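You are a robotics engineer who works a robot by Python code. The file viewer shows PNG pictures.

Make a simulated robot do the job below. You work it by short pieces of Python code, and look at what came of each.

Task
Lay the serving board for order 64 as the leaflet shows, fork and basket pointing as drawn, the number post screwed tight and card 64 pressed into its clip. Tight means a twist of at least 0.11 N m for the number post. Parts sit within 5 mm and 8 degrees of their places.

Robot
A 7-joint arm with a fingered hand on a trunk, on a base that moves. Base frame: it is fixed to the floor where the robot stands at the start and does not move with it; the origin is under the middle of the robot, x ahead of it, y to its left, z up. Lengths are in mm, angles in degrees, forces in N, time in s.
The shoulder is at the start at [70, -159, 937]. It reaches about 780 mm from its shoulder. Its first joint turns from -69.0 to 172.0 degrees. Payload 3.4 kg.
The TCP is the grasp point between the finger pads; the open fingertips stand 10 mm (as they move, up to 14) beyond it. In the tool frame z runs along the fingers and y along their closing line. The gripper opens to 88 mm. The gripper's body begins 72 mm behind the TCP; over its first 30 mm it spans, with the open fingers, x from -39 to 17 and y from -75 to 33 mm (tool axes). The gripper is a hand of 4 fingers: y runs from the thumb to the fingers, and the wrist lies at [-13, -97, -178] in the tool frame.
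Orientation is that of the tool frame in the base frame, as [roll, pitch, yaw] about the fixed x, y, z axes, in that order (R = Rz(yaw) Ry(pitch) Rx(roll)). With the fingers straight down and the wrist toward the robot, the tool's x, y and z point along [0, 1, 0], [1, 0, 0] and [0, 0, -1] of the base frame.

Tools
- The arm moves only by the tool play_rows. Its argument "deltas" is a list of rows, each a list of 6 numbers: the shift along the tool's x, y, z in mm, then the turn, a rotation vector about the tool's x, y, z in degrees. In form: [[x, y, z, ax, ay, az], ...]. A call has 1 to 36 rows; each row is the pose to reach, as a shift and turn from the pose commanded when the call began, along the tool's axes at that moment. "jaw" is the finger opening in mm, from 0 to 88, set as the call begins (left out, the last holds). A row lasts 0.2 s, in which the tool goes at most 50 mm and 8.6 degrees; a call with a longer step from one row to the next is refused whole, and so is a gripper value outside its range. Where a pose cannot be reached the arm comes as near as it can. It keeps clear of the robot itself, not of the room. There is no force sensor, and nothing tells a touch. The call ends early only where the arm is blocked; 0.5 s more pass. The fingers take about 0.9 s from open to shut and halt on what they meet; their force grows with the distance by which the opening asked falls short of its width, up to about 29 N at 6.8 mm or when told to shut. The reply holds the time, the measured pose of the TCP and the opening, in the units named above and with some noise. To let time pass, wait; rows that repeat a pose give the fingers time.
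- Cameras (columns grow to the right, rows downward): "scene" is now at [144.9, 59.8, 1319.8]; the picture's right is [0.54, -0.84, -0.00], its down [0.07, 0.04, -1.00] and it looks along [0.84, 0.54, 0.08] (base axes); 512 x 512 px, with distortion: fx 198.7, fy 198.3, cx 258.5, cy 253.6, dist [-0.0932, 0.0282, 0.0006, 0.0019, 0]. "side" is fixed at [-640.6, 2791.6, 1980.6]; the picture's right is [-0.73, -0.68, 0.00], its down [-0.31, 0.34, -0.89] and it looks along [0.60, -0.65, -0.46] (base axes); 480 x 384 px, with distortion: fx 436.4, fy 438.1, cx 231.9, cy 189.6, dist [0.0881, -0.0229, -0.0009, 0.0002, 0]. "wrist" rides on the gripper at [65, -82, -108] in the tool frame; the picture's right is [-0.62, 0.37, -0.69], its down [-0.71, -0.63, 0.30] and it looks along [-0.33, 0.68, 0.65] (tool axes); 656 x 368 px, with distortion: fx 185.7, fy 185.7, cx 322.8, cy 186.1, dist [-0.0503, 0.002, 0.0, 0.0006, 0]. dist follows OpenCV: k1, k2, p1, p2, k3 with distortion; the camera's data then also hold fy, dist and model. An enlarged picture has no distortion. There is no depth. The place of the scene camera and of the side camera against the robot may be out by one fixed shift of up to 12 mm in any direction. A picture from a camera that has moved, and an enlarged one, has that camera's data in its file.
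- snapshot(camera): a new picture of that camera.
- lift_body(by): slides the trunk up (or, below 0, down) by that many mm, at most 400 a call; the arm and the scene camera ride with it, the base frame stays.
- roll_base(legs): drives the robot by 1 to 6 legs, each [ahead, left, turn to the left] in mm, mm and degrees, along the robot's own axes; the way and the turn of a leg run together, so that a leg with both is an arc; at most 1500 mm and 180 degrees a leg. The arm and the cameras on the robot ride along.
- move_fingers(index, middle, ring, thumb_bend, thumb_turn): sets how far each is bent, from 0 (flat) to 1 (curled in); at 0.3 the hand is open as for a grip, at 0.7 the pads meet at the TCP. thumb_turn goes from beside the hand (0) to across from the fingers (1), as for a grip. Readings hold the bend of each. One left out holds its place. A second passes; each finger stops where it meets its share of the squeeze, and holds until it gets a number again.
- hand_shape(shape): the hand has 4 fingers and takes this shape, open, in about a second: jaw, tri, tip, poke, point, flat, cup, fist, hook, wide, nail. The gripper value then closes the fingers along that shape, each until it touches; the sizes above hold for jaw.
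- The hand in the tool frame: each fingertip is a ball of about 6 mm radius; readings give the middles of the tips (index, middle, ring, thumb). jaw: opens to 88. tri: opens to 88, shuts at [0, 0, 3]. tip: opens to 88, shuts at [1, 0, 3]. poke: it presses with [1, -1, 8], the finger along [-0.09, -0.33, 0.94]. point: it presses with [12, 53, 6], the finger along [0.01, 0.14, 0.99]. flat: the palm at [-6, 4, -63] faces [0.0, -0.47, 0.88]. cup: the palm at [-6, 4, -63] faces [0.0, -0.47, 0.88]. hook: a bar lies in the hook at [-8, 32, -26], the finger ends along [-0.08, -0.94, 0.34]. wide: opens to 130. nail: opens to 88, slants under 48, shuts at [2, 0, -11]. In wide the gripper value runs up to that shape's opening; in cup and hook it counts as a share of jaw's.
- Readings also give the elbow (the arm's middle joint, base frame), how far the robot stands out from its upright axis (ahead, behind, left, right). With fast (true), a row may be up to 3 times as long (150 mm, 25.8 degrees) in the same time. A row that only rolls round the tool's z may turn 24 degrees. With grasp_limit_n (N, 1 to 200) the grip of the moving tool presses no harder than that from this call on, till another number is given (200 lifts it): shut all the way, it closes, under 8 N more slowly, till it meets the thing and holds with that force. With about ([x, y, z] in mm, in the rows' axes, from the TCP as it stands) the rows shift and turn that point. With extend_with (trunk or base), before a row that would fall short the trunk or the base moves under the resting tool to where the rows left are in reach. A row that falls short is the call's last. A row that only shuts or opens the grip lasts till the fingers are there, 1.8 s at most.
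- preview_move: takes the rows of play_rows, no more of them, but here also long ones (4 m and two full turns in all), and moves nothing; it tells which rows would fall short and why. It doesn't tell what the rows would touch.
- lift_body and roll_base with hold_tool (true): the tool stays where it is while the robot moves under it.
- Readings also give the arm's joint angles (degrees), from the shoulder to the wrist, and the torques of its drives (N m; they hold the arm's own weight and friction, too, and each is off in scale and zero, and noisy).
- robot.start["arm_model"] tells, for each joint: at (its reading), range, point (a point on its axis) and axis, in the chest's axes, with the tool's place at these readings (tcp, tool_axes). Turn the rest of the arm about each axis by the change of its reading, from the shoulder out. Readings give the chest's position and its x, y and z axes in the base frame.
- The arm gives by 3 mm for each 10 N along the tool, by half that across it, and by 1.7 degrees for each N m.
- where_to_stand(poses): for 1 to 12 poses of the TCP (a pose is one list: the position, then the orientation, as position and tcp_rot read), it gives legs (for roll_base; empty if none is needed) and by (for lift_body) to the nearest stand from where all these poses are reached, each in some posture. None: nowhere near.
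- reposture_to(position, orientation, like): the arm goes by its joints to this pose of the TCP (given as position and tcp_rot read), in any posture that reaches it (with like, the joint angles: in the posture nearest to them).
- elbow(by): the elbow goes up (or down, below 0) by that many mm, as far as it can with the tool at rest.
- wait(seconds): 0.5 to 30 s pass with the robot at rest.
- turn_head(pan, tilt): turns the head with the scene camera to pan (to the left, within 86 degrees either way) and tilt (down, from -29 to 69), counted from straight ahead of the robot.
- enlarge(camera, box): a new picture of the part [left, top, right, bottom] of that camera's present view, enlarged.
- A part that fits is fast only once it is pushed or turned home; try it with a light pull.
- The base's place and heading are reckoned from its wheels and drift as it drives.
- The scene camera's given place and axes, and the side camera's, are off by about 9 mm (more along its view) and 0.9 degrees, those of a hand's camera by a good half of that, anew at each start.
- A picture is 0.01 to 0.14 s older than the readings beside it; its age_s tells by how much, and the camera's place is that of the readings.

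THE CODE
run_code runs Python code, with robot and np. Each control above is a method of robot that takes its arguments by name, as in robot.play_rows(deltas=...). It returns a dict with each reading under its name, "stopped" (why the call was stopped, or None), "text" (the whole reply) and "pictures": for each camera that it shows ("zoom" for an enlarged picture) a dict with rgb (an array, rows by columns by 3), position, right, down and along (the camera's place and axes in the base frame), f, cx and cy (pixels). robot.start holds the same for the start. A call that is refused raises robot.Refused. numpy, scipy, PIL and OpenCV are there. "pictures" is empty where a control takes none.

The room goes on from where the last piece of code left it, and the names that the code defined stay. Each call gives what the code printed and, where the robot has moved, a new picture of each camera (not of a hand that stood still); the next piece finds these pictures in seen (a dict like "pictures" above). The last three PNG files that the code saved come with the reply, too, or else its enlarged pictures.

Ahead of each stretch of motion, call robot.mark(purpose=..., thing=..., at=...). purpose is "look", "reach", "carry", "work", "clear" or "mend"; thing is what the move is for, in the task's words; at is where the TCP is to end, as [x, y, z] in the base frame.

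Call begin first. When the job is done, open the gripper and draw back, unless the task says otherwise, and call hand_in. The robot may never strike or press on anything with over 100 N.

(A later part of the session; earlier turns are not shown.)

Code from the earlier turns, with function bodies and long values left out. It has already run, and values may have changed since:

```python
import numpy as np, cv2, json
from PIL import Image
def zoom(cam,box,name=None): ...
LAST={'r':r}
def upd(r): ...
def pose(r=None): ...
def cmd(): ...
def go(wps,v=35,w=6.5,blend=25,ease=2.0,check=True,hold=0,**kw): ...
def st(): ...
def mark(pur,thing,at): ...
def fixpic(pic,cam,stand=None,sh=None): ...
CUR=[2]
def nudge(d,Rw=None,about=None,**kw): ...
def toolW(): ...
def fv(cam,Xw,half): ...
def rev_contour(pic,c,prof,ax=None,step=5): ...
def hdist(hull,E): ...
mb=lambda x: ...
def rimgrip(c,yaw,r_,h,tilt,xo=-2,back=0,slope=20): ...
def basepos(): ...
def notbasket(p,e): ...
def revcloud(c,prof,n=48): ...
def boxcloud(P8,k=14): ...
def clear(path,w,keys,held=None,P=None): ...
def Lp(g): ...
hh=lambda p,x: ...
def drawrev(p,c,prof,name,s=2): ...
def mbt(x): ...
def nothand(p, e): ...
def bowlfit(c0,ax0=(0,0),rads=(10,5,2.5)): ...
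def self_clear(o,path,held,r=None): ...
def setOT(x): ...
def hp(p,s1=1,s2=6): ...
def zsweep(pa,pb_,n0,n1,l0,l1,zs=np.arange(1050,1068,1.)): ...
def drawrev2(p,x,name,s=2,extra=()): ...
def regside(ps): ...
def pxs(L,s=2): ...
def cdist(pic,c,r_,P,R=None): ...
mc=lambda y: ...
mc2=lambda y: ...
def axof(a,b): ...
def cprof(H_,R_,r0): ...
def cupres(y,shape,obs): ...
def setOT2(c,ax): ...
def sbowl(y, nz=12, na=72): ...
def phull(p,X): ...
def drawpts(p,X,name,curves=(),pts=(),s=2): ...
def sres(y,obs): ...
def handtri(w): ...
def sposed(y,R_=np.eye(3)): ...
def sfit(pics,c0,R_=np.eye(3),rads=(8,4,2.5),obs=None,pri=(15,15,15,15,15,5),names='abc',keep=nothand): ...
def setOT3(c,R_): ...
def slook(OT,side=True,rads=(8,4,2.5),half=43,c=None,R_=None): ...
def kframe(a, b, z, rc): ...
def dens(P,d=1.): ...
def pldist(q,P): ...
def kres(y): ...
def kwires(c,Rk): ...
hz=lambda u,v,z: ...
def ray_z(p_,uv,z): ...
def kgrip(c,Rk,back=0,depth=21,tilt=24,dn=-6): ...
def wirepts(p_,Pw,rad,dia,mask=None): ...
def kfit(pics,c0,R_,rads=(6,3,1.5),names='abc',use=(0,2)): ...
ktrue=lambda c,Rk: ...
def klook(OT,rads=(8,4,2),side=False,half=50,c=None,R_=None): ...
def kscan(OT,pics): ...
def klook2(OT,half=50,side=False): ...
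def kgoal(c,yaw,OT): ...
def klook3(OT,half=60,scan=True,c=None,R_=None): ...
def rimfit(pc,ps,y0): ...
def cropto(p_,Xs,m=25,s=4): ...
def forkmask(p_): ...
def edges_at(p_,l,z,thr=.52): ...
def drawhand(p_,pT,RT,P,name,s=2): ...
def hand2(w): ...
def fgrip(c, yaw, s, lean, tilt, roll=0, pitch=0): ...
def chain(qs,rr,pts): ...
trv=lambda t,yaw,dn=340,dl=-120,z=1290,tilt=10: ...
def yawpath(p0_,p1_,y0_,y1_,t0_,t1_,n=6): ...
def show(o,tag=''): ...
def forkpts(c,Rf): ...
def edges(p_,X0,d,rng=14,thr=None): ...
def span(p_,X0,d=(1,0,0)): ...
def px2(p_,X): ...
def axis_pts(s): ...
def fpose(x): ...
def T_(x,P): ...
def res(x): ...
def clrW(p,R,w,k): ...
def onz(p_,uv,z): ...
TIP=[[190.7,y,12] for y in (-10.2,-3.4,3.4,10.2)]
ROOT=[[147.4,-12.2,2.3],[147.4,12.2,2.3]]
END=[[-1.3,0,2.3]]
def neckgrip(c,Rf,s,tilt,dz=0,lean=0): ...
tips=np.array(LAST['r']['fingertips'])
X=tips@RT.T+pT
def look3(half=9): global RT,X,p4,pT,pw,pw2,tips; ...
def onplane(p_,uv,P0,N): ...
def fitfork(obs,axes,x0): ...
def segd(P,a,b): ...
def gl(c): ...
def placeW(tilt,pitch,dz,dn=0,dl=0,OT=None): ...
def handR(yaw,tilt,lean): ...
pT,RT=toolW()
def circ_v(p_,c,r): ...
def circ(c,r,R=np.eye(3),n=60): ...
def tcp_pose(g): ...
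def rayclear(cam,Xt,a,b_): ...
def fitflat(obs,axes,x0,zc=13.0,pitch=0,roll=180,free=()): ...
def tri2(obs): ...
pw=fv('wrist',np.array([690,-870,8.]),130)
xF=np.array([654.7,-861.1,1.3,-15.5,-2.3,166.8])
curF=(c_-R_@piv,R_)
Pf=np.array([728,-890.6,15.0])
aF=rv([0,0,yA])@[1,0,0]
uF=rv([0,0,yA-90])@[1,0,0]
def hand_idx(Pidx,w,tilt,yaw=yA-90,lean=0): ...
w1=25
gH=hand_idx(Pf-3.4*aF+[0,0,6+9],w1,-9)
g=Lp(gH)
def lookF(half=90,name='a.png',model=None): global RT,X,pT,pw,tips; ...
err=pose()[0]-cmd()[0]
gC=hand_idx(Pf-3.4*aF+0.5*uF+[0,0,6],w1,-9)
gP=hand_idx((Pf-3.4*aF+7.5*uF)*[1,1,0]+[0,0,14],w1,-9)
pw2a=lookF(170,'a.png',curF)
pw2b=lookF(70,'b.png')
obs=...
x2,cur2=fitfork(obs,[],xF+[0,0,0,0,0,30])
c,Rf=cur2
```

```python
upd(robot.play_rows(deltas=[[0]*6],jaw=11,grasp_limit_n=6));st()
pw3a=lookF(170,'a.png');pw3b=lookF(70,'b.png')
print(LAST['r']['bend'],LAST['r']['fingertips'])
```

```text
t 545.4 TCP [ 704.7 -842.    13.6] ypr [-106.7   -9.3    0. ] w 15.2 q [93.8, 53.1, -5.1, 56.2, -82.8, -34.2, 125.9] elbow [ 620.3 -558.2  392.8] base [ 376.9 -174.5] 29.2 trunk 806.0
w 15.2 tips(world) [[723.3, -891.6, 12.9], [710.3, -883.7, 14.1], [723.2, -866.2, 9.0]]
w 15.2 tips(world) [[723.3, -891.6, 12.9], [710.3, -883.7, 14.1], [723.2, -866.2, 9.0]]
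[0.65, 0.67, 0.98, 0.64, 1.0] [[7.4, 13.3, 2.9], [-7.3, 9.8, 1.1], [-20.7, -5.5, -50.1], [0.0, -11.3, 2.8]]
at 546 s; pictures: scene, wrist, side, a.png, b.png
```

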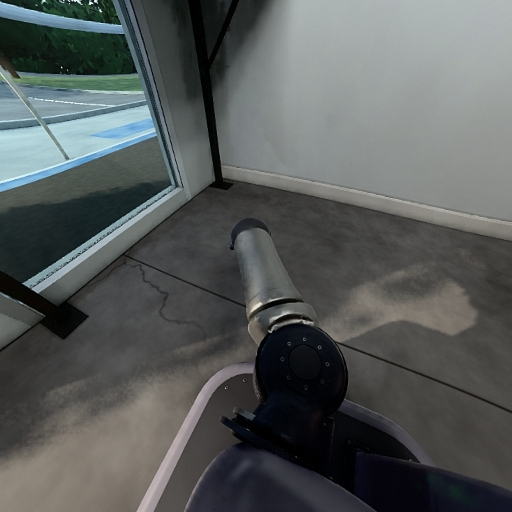

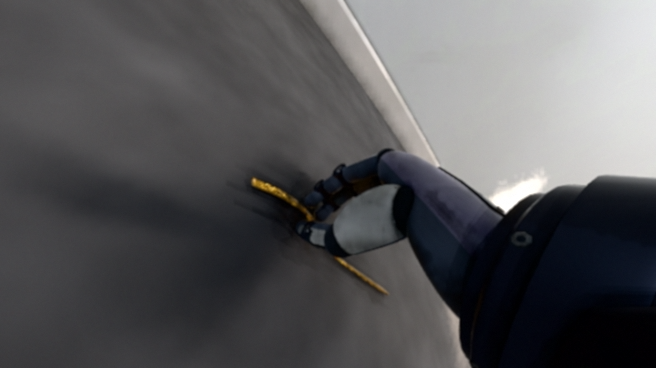

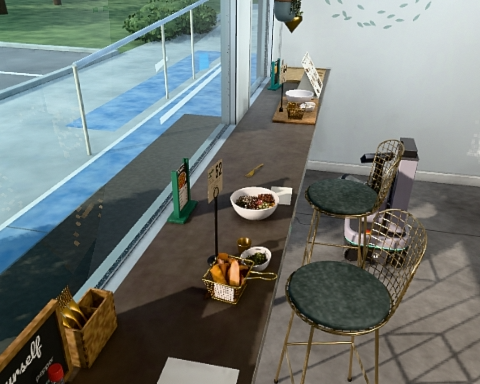

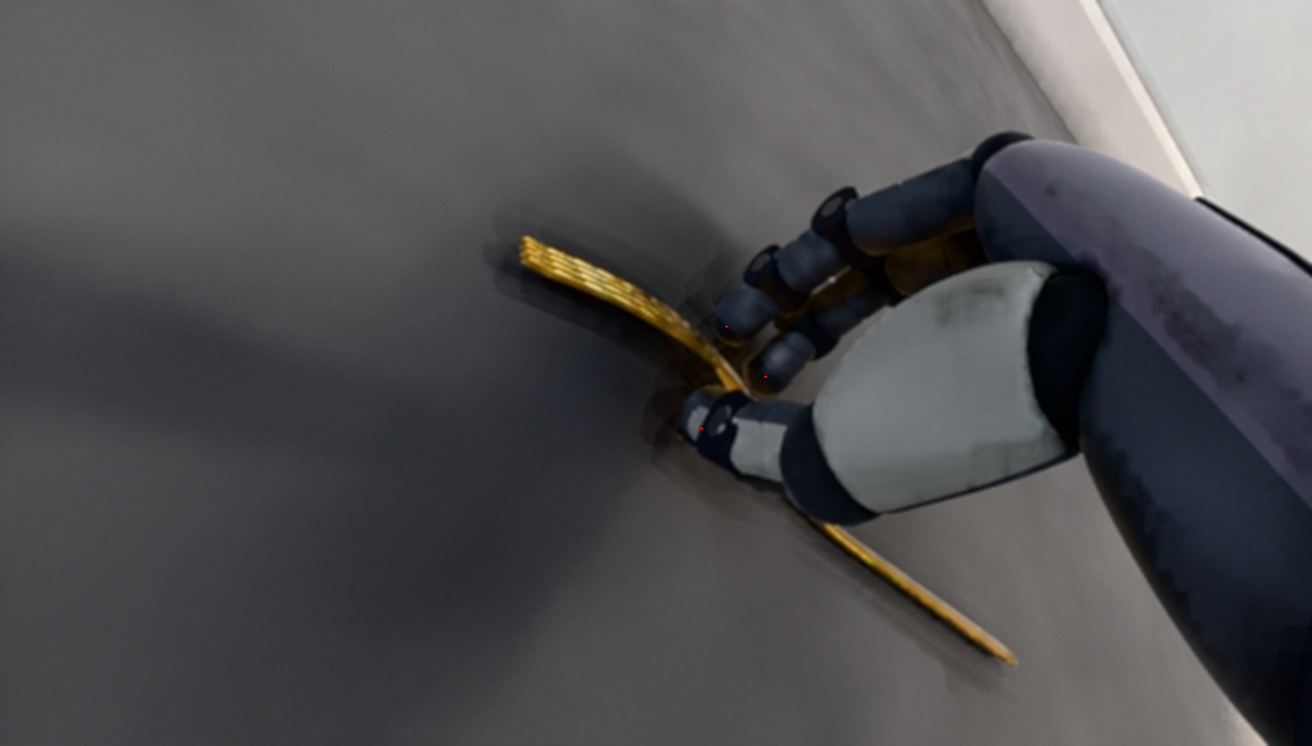

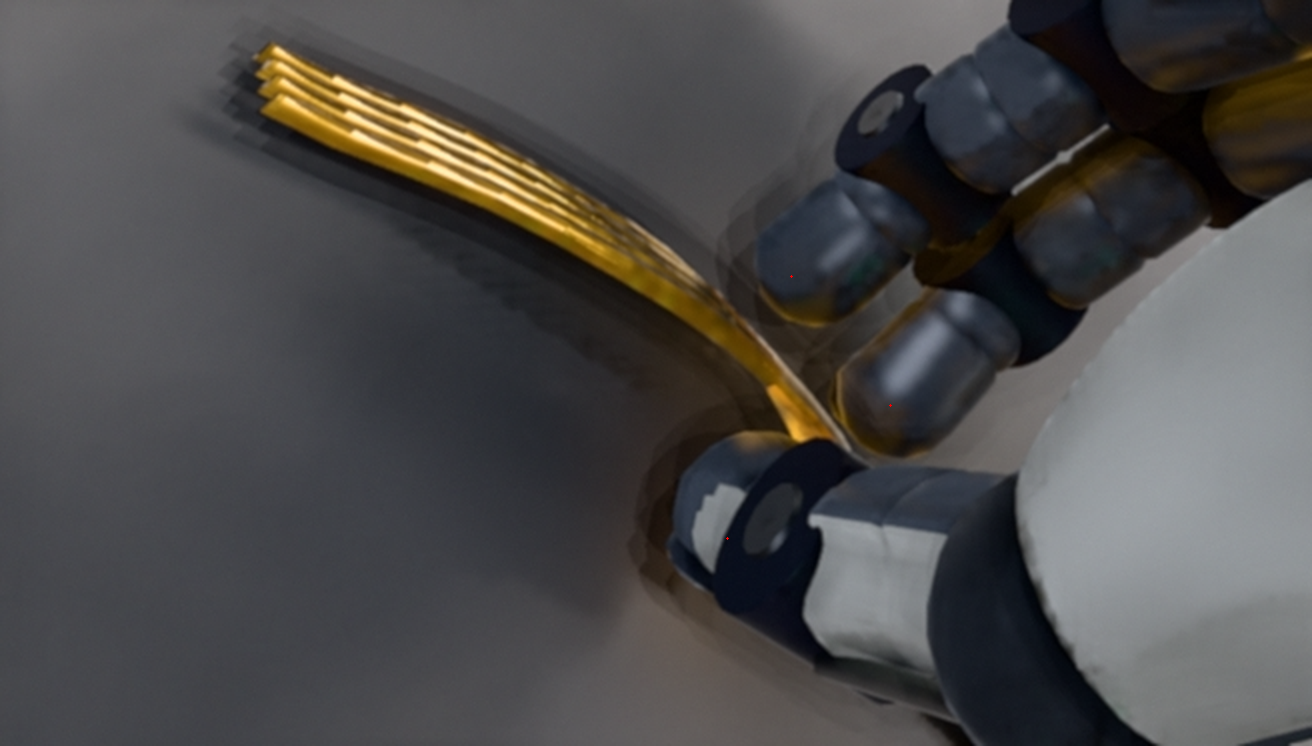

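```python
obs=[(pw3a,END,[(1016,663)]),(pw3b,TIP,[(264,108),(262,90),(259,74),(257,58)])]
axes=[(pw3a,(5,80),[(826,528),(880,566),(940,610),(990,645)]),(pw3b,(130,185),[(400,140),(500,182),(600,232),(700,305)])]
x3,cur3=fitfork(obs,axes,x2+[0,0,0,0,0,35])
print(T_(x3,ROOT),T_(x3,TIP),T_(x3,END), T_(x3,axis_pts([60,90,110])))
c,Rf=cur3
print('tips in fork frame',((X[[0,1,3]]-c)@Rf).round(1))
pw3c=fv('wrist',X[[0,1,3]].mean(0),35)
drawpts(pw3b,None,'b.png',curves=[forkpts(*cur3)])
drawpts(pw3c,None,'c.png',pts=[X[[0,1,3]]])
```

```text
[ 656.1 -856.     7.3  -12.4   -2.7  222.8] [ 2. -0.  1.  2. -0.  1. -0. -0. -1.  0.  2. -0. -0.  0.  6.  1. -0. -5.]
[[ 731.9 -868.4   24.4]
 [ 728.8 -886.1    7.8]] [[ 775.7 -872.8   18. ]
 [ 774.8 -877.7   13.4]
 [ 773.9 -882.7    8.7]
 [ 773.1 -887.6    4.1]] [[ 585.3 -845.2    9.1]] [[ 646.3 -854.2    7.3]
 [ 675.9 -859.2    7.1]
 [ 695.2 -864.5    9.1]]
tips in fork frame [[143.4  13.5  -6. ]
 [129.1   8.6  -4.1]
 [137.7  -2.3  13.5]]
at 546 s; pictures: b.png, c.png
```

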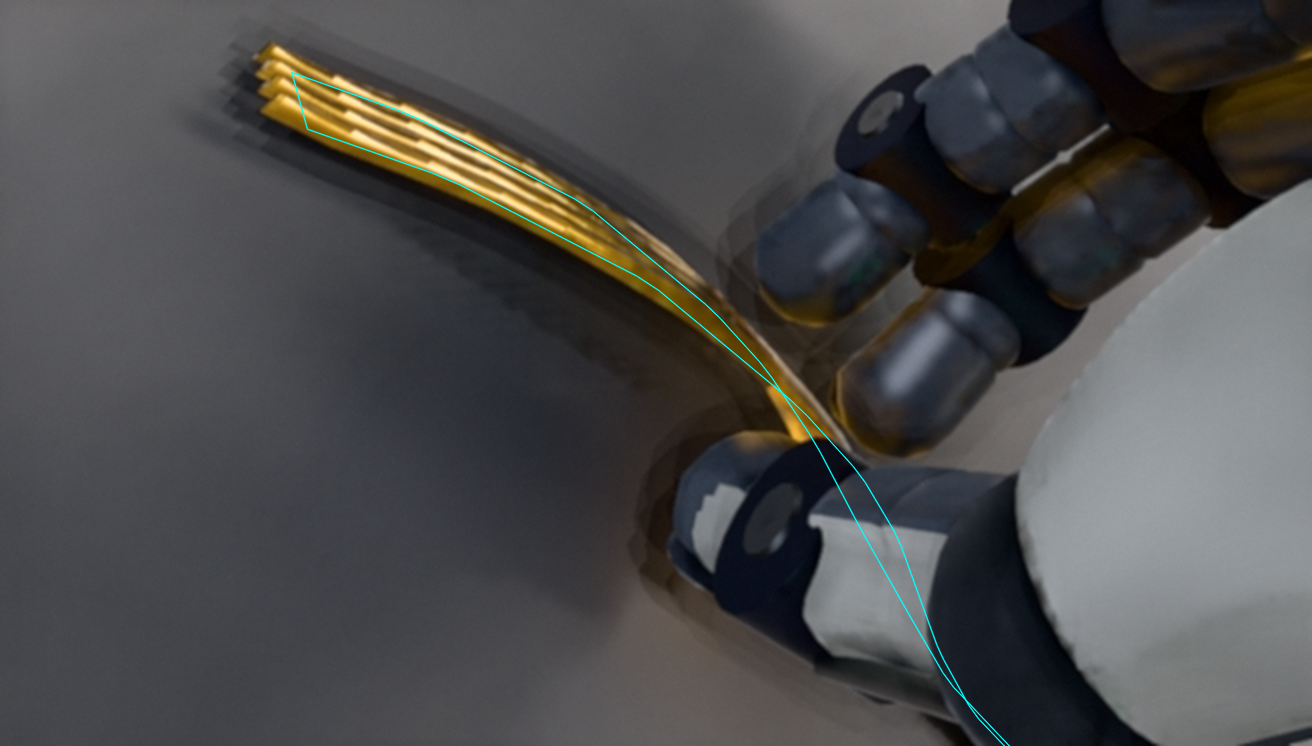

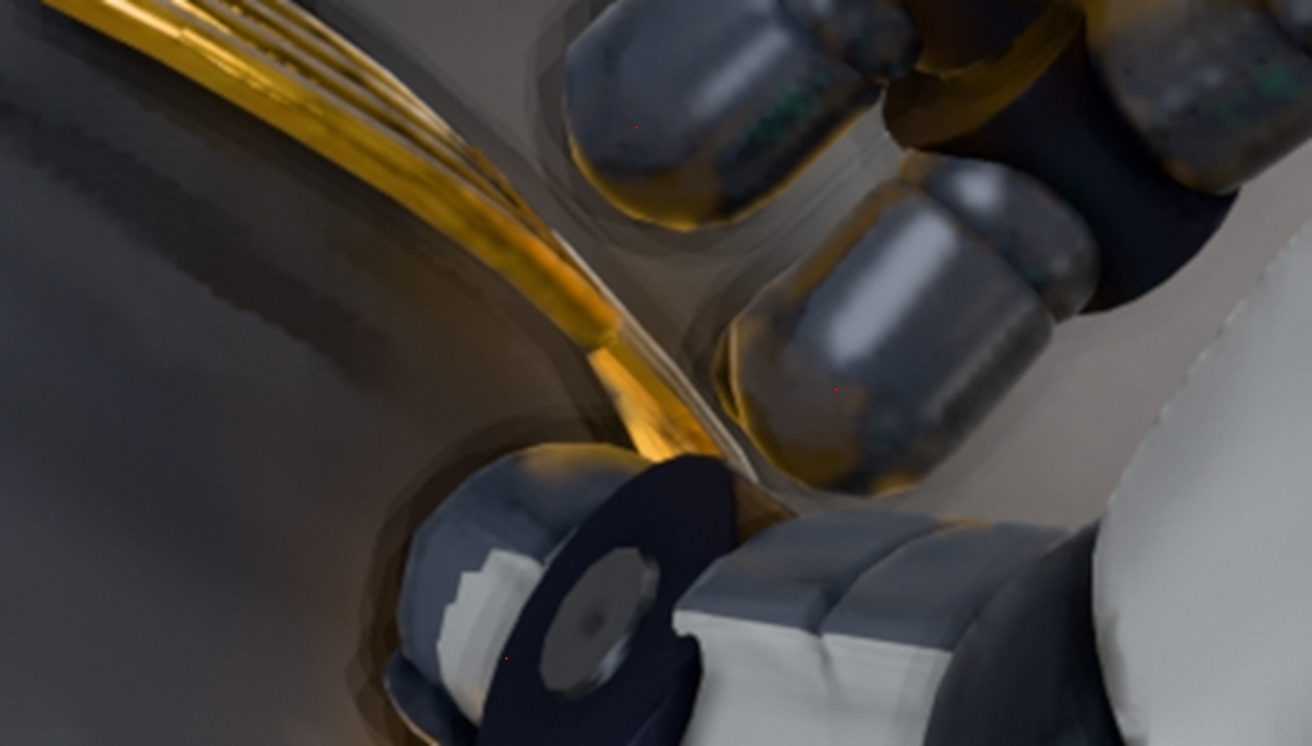

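```python
nudge([0,0,4.5],v=4,ease=1)
upd(robot.play_rows(deltas=[[0]*6],jaw=0,grasp_limit_n=10));st()
pw4a=lookF(170,'a.png');pw4b=lookF(70,'b.png')
pw4c=fv('wrist',X[[0,1,3]].mean(0),35);drawpts(pw4c,None,'c.png',pts=[X[[0,1,3]]])
print(LAST['r']['bend'],LAST['r']['fingertips'])
```

```text
t 546.7 TCP [ 705.2 -842.5   19.7] ypr [-106.7   -9.3    0.1] w 11.9 q [95.5, 53.2, -6.0, 57.2, -83.2, -34.4, 125.9] elbow [ 615.1 -560.1  400.1] base [ 376.9 -174.5] 29.2 trunk 806.0
t 548.1 TCP [ 705.1 -842.5   19.5] ypr [-106.7   -9.3    0. ] w 0.9 q [95.4, 53.2, -6.0, 57.2, -83.2, -34.4, 125.9] elbow [ 615.1 -560.1  400.1] base [ 376.9 -174.5] 29.2 trunk 806.0
w 0.9 tips(world) [[726.2, -883.0, 17.1], [712.9, -877.8, 16.9], [722.5, -871.6, 17.2]]
w 0.9 tips(world) [[726.2, -883.0, 17.1], [712.9, -877.8, 16.9], [722.5, -871.6, 17.2]]
[0.71, 0.71, 0.98, 0.69, 1.0] [[7.3, 3.8, 3.1], [-7.0, 2.7, 3.1], [-20.6, -5.5, -50.8], [0.4, -5.9, 1.4]]
at 548 s; pictures: scene, wrist, side, a.png, b.png, c.png
```

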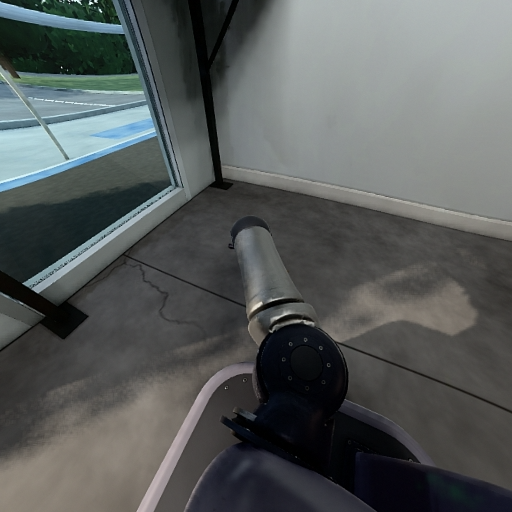

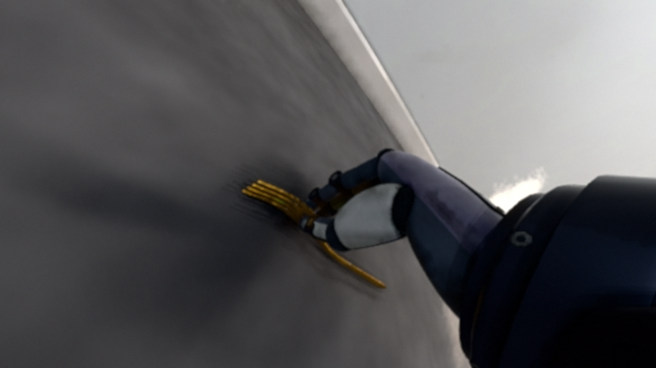

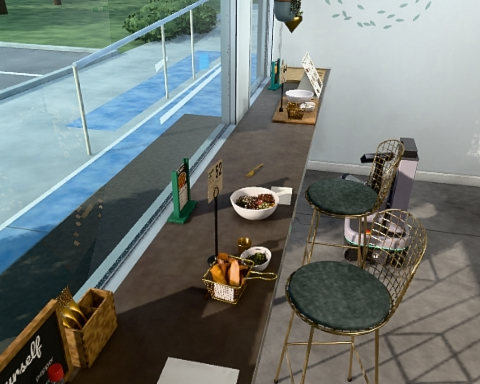

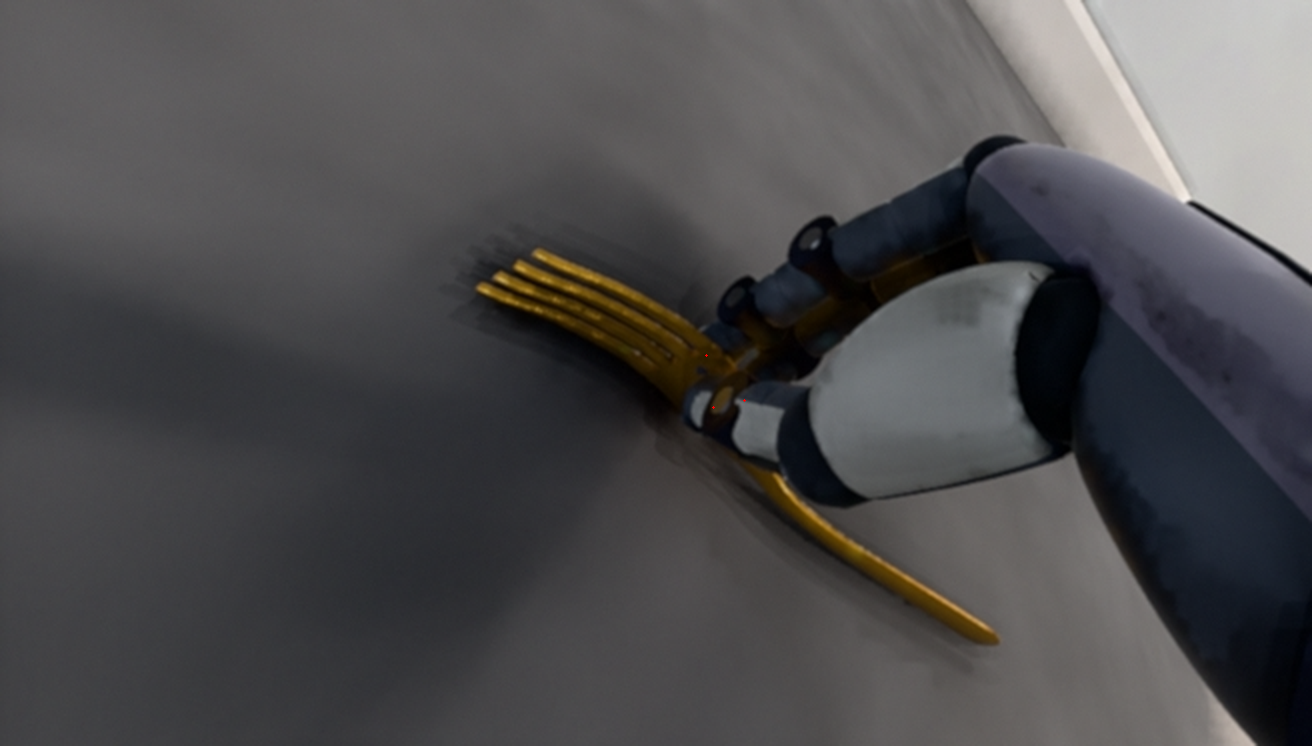

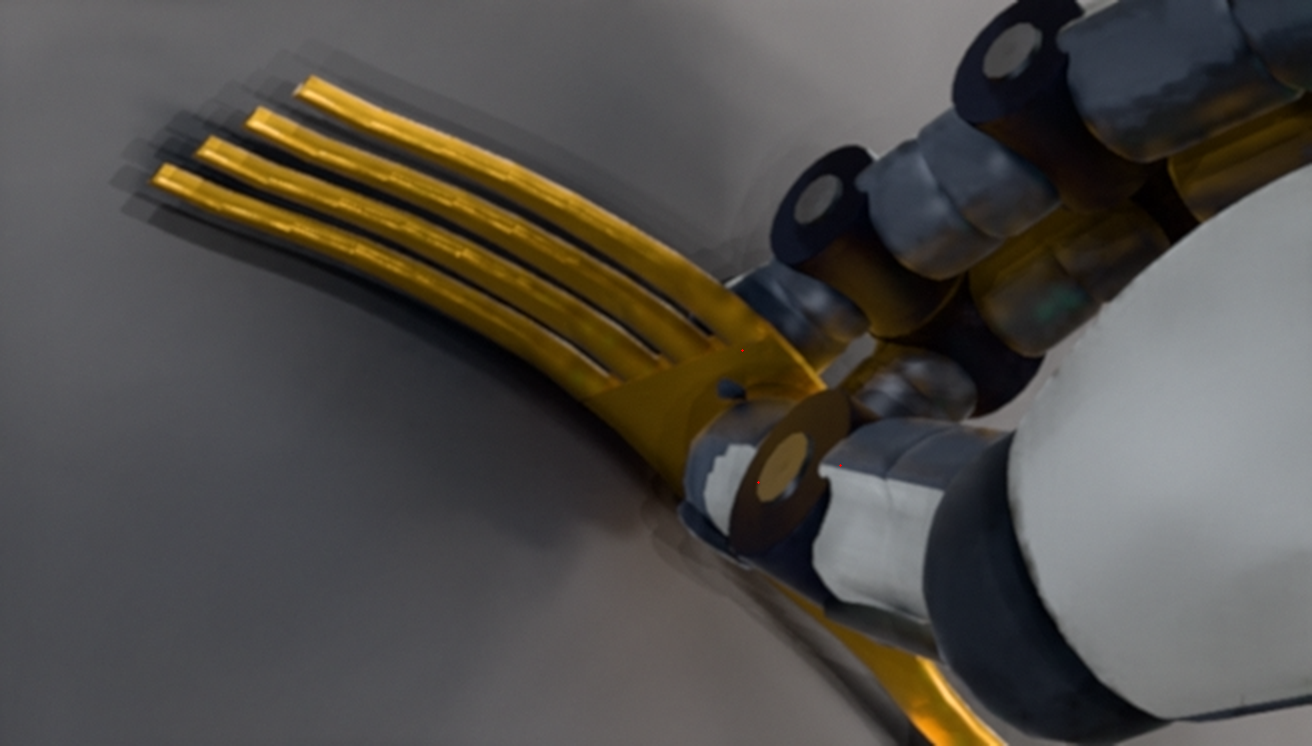

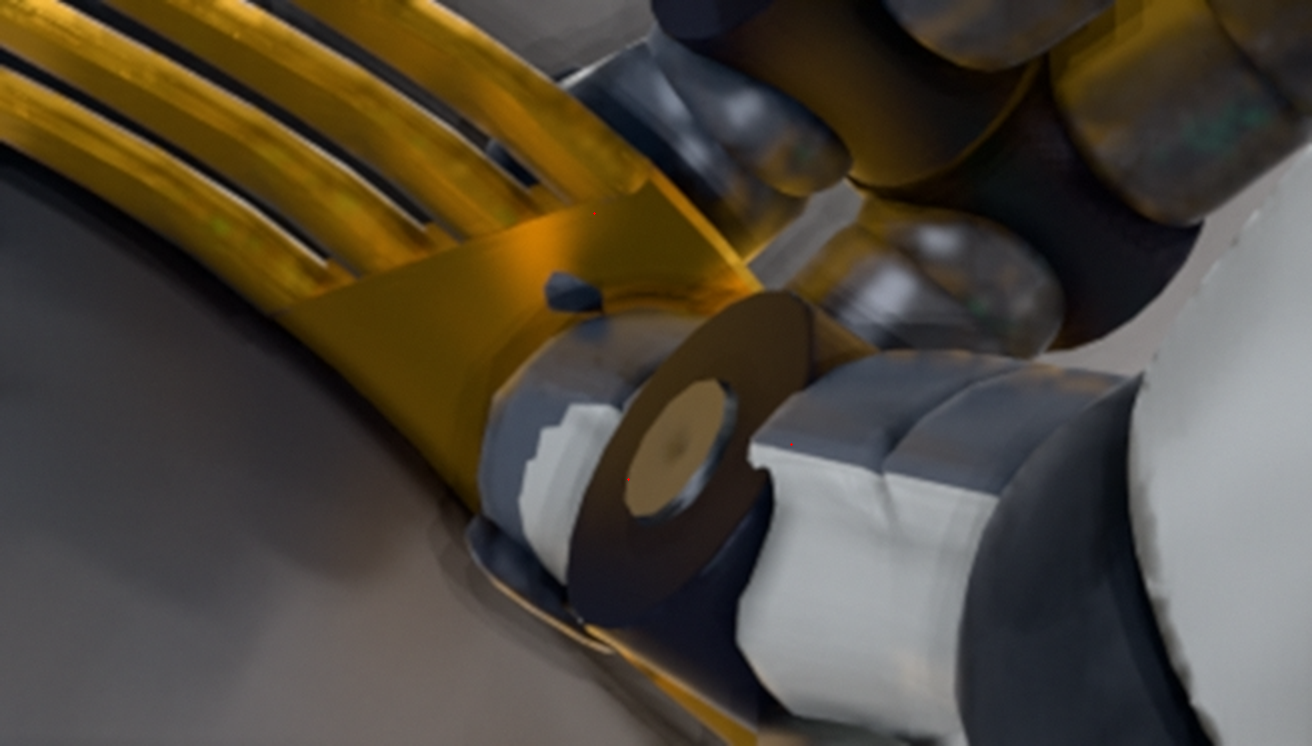

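```python
obs=[(pw4a,END,[(999,641)]),(pw4b,TIP,[(296,92),(247,124),(197,154),(152,181)]),(pw4c,ROOT,[(655,172),(277,316)])]
axes=[(pw4a,(5,110),[(770,482),(800,514),(850,551),(900,582),(950,614)])]
x4,cur4=fitfork(obs,axes,x3+[0,0,0,0,0,40])
print(T_(x4,ROOT),T_(x4,TIP),T_(x4,END), T_(x4,axis_pts([60,90,110])))
c,Rf=cur4
print('tips in fork frame',((X[[0,1,3]]-c)@Rf).round(1))
OT4=setOT3(*cur4);print(OT4)
drawpts(pw4b,None,'b.png',curves=[forkpts(*cur4)])
drawpts(pw4a,None,'a.png',curves=[forkpts(*cur4)])
```

```text
[ 653.9 -861.6    9.2   -9.6   -1.2  264.9] [-4. -9. -0. -8. -1. -8.  2. -7.  3. -5. -8. 14.  2.  9.  8.  9.  9.  7.
  8.]
[[ 729.  -880.3   23.6]
 [ 729.1 -882.5   -0.7]] [[ 773.3 -878.1   21.6]
 [ 773.4 -878.8   14.8]
 [ 773.4 -879.4    8.1]
 [ 773.4 -880.     1.3]] [[ 582.5 -856.6    8.4]] [[ 644.  -860.5    9.1]
 [ 673.9 -863.3    9.5]
 [ 693.4 -868.1   10. ]]
tips in fork frame [[145.   -5.5  -0.3]
 [131.   -5.8   2.6]
 [139.4  -6.6  10.3]]
(array([-136.4,   20.6,   14.4]), array([[ 1. ,  0. , -0.1],
       [-0.1, -0.1, -1. ],
       [-0. ,  1. , -0.1]]))
at 548 s; pictures: b.png, a.png
```

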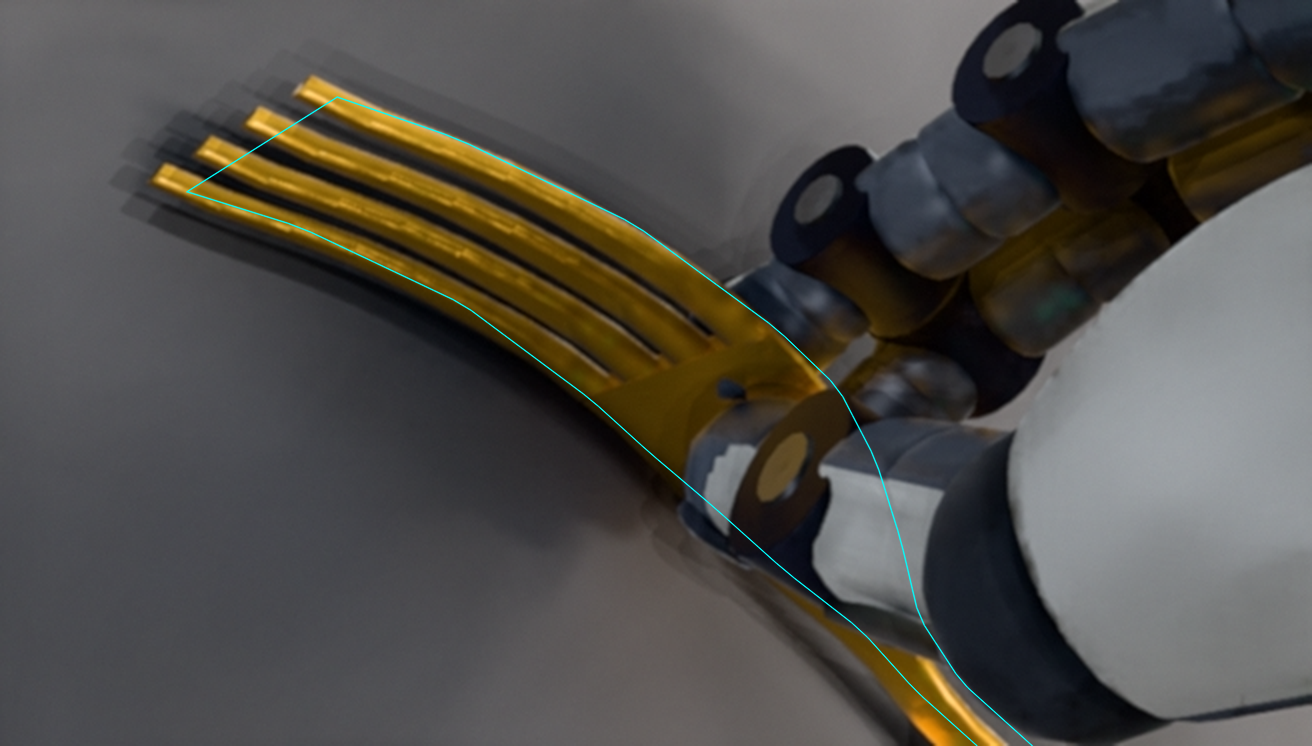

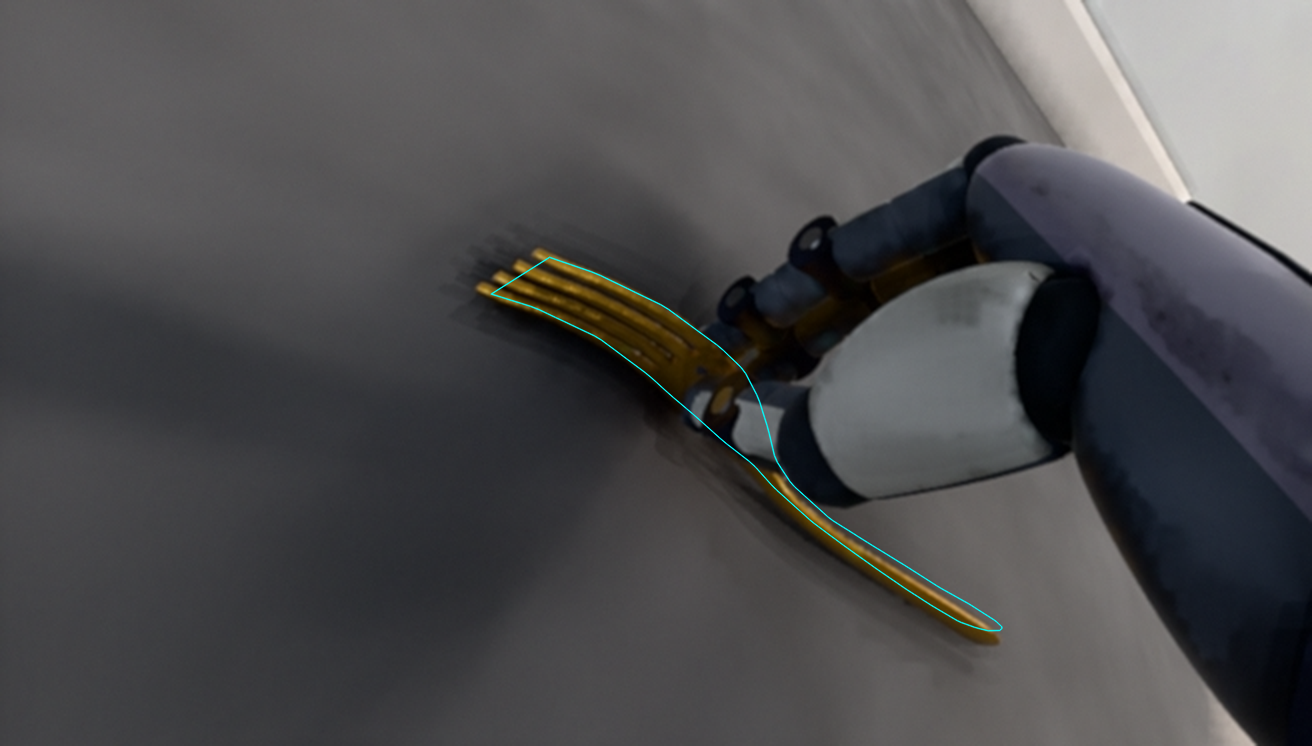

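```python
box4=None
def wristfix(box):
    return fixpic(zoom('wrist',box),'wrist',CUR[0])
BX=[225,160,405,300]
ref=zoom('wrist',BX)
mark('mend','fork',pose()[0]+[0,0,40])
nudge([0,0,40],v=8,ease=2)
now=zoom('wrist',BX)
def goldmask(rgb):
    a=rgb.astype(float);return ((a[...,0]>1.7*a[...,2]+10)&(a[...,1]>1.2*a[...,2]+8)).astype(np.uint8)
def cmpimg(ref,now,name,s=2):
    im=np.array(Image.fromarray(now['rgb']).resize((now['rgb'].shape[1]*s,now['rgb'].shape[0]*s),Image.LANCZOS))
    m=cv2.resize(goldmask(ref['rgb'])*255,None,fx=s,fy=s,interpolation=cv2.INTER_LINEAR)
    cs,_=cv2.findContours((m>127).astype(np.uint8),cv2.RETR_EXTERNAL,cv2.CHAIN_APPROX_NONE)
    cv2.drawContours(im,cs,-1,(0,255,255),1);Image.fromarray(im).save(name)
cmpimg(ref,now,'a.png');print(LAST['r']['fingertips'],LAST['r']['width'])
```

```text
t 550.0 TCP [ 704.6 -841.9   57.5] ypr [-106.6   -9.3    0. ] w 0.5 q [109.1, 54.6, -12.5, 64.8, -87.9, -37.1, 126.1] elbow [ 607.3 -567.1  439.5] base [ 376.9 -174.5] 29.2 trunk 806.0
[[7.7, 4.0, 4.0], [-7.0, 2.7, 3.1], [-20.9, -3.8, -55.3], [0.4, -5.9, 1.4]] 0.5
at 550 s; pictures: scene, wrist, side, a.png
```

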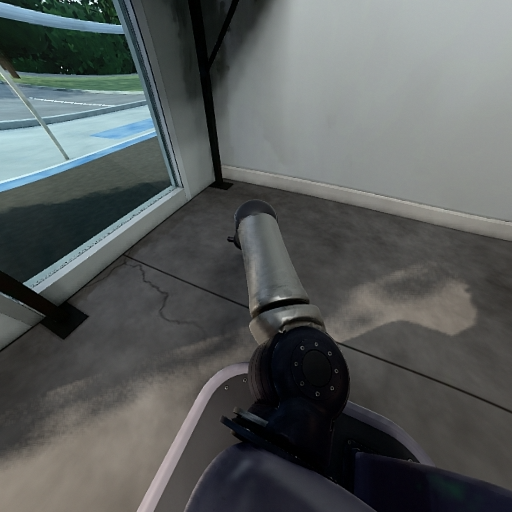

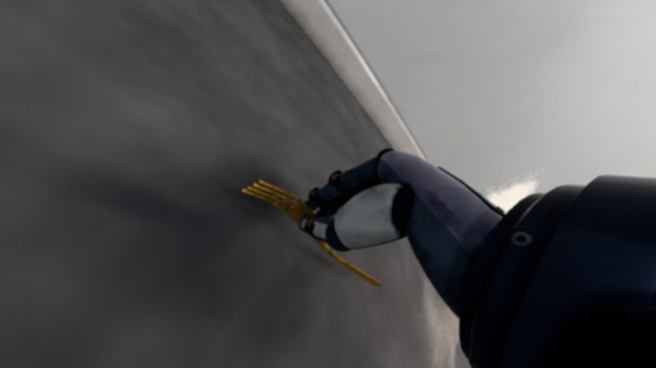

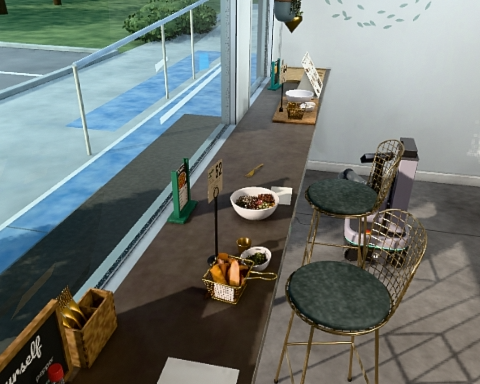

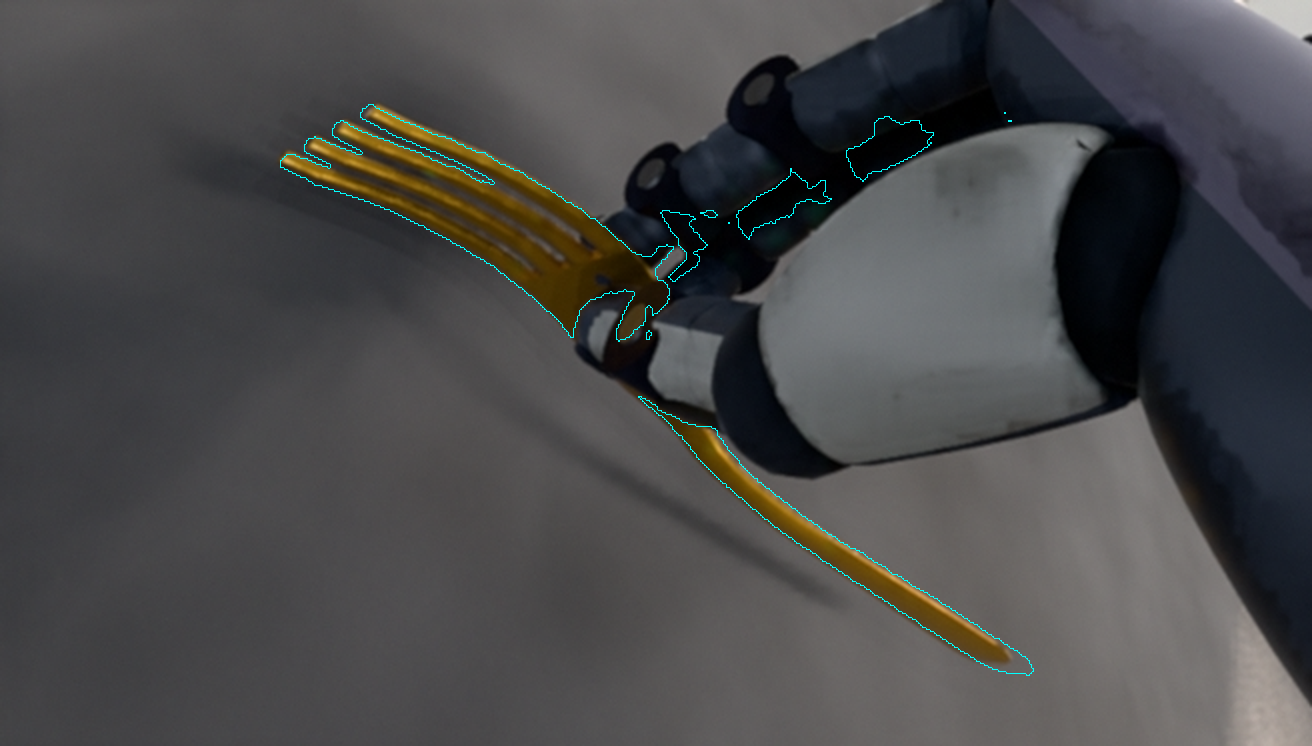

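```python
ref5=zoom('wrist',BX)
upd(robot.wait(seconds=3))
now=zoom('wrist',BX)
cmpimg(ref5,now,'a.png');print(LAST['r']['fingertips'],LAST['r']['width'],LAST['r']['time'])
def ends(p):
    m=goldmask(p['rgb']);n,lab,stt,_=cv2.connectedComponentsWithStats(m);ys,xs=np.nonzero(np.isin(lab,[i for i in range(1,n) if stt[i,4]>300]))
    d=xs*.8+ys*.6;i=d>d.max()-2;j=xs<xs.min()+2;k=ys<ys.min()+2
    return np.round([[xs[a].mean(),ys[a].mean()] for a in (i,j,k)],1).tolist()
for p in (ref,ref5,now): print(ends(p))
```

```text
[[8.0, 5.1, 3.8], [-6.7, 3.5, 2.6], [-20.2, -3.3, -56.0], [0.6, -5.1, 1.8]] 0.0 553.0
[[514.5, 335.5], [140.6, 81.2], [185.0, 52.6]]
[[502.4, 329.0], [140.6, 79.5], [188.9, 52.7]]
[[508.8, 342.1], [141.6, 74.0], [188.0, 44.6]]
at 553 s; pictures: scene, wrist, side, a.png
```

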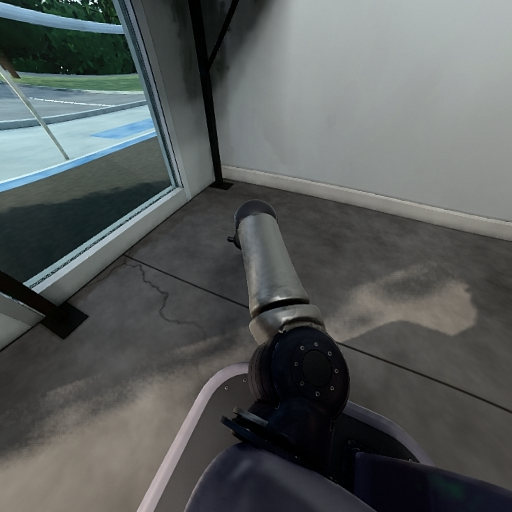

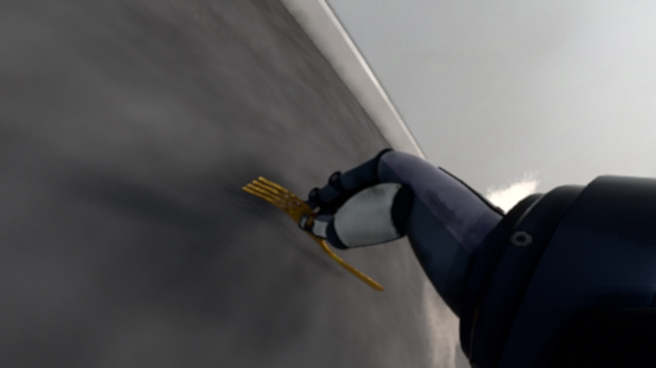

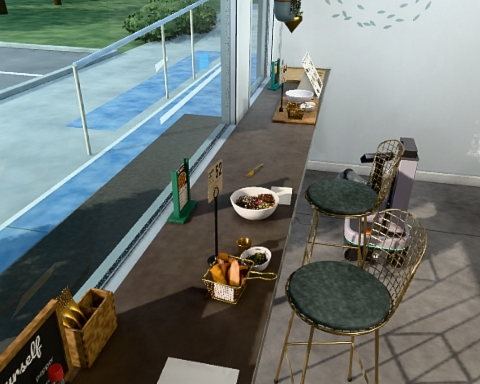

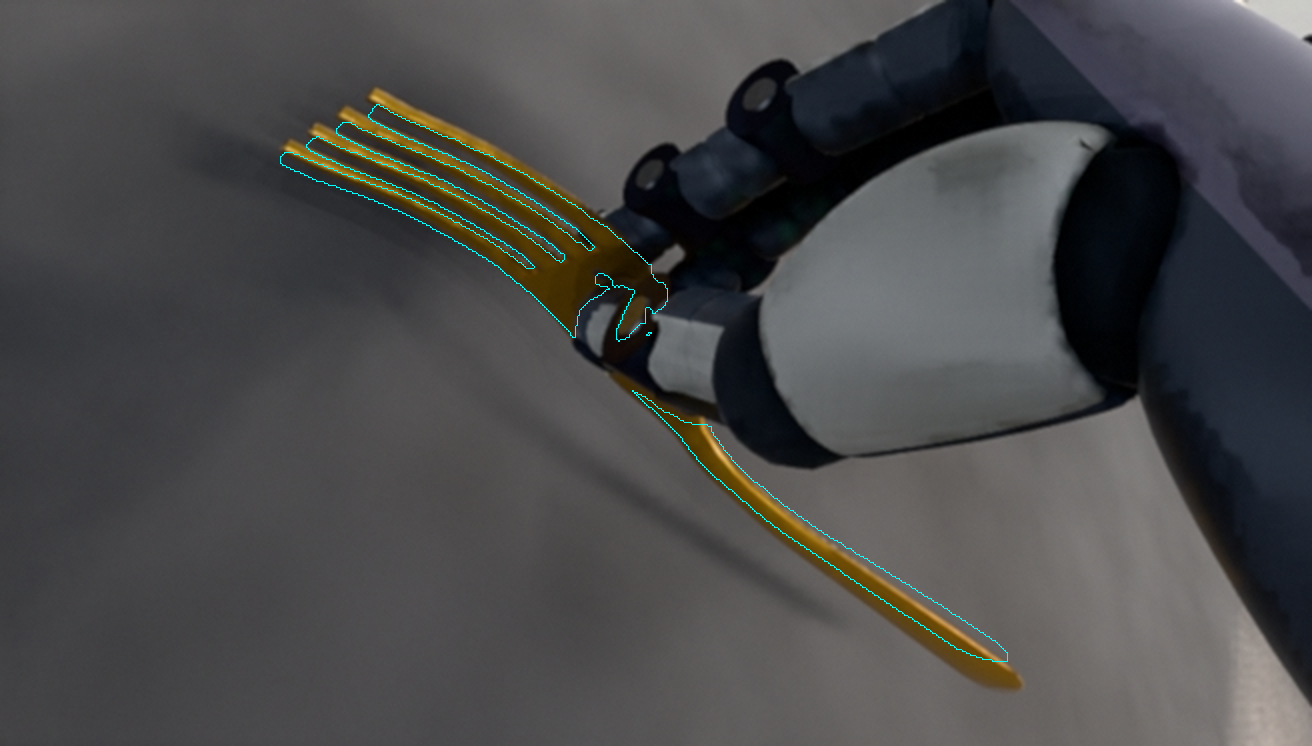

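```python
ref6=now
for i in range(2):
    upd(robot.wait(seconds=3))
    now=zoom('wrist',BX);print(LAST['r']['fingertips'],LAST['r']['width'],LAST['r']['bend'],LAST['r']['time'],ends(now))
cmpimg(ref6,now,'a.png')
pT,RT=toolW();X=np.array(LAST['r']['fingertips'])@RT.T+pT
drawpts(fv('wrist',X[[0,1,3]].mean(0),35),None,'c.png',pts=[X[[0,1,3]]])
```

```text
[[6.8, 4.9, 3.3], [-6.7, 3.5, 2.6], [-20.2, -3.3, -56.0], [0.5, -4.8, 1.1]] 0.7 [0.7, 0.71, 1.0, 0.69, 1.0] 556.0 [[501.8, 354.7], [148.7, 65.7], [197.5, 36.8]]
[[6.8, 4.9, 3.3], [-6.7, 3.5, 2.6], [-20.2, -3.3, -56.0], [0.5, -4.8, 1.1]] 0.7 [0.7, 0.71, 1.0, 0.69, 1.0] 559.0 [[501.8, 354.7], [148.7, 66.5], [198.0, 36.6]]
at 559 s; pictures: scene, wrist, side, a.png, c.png
```

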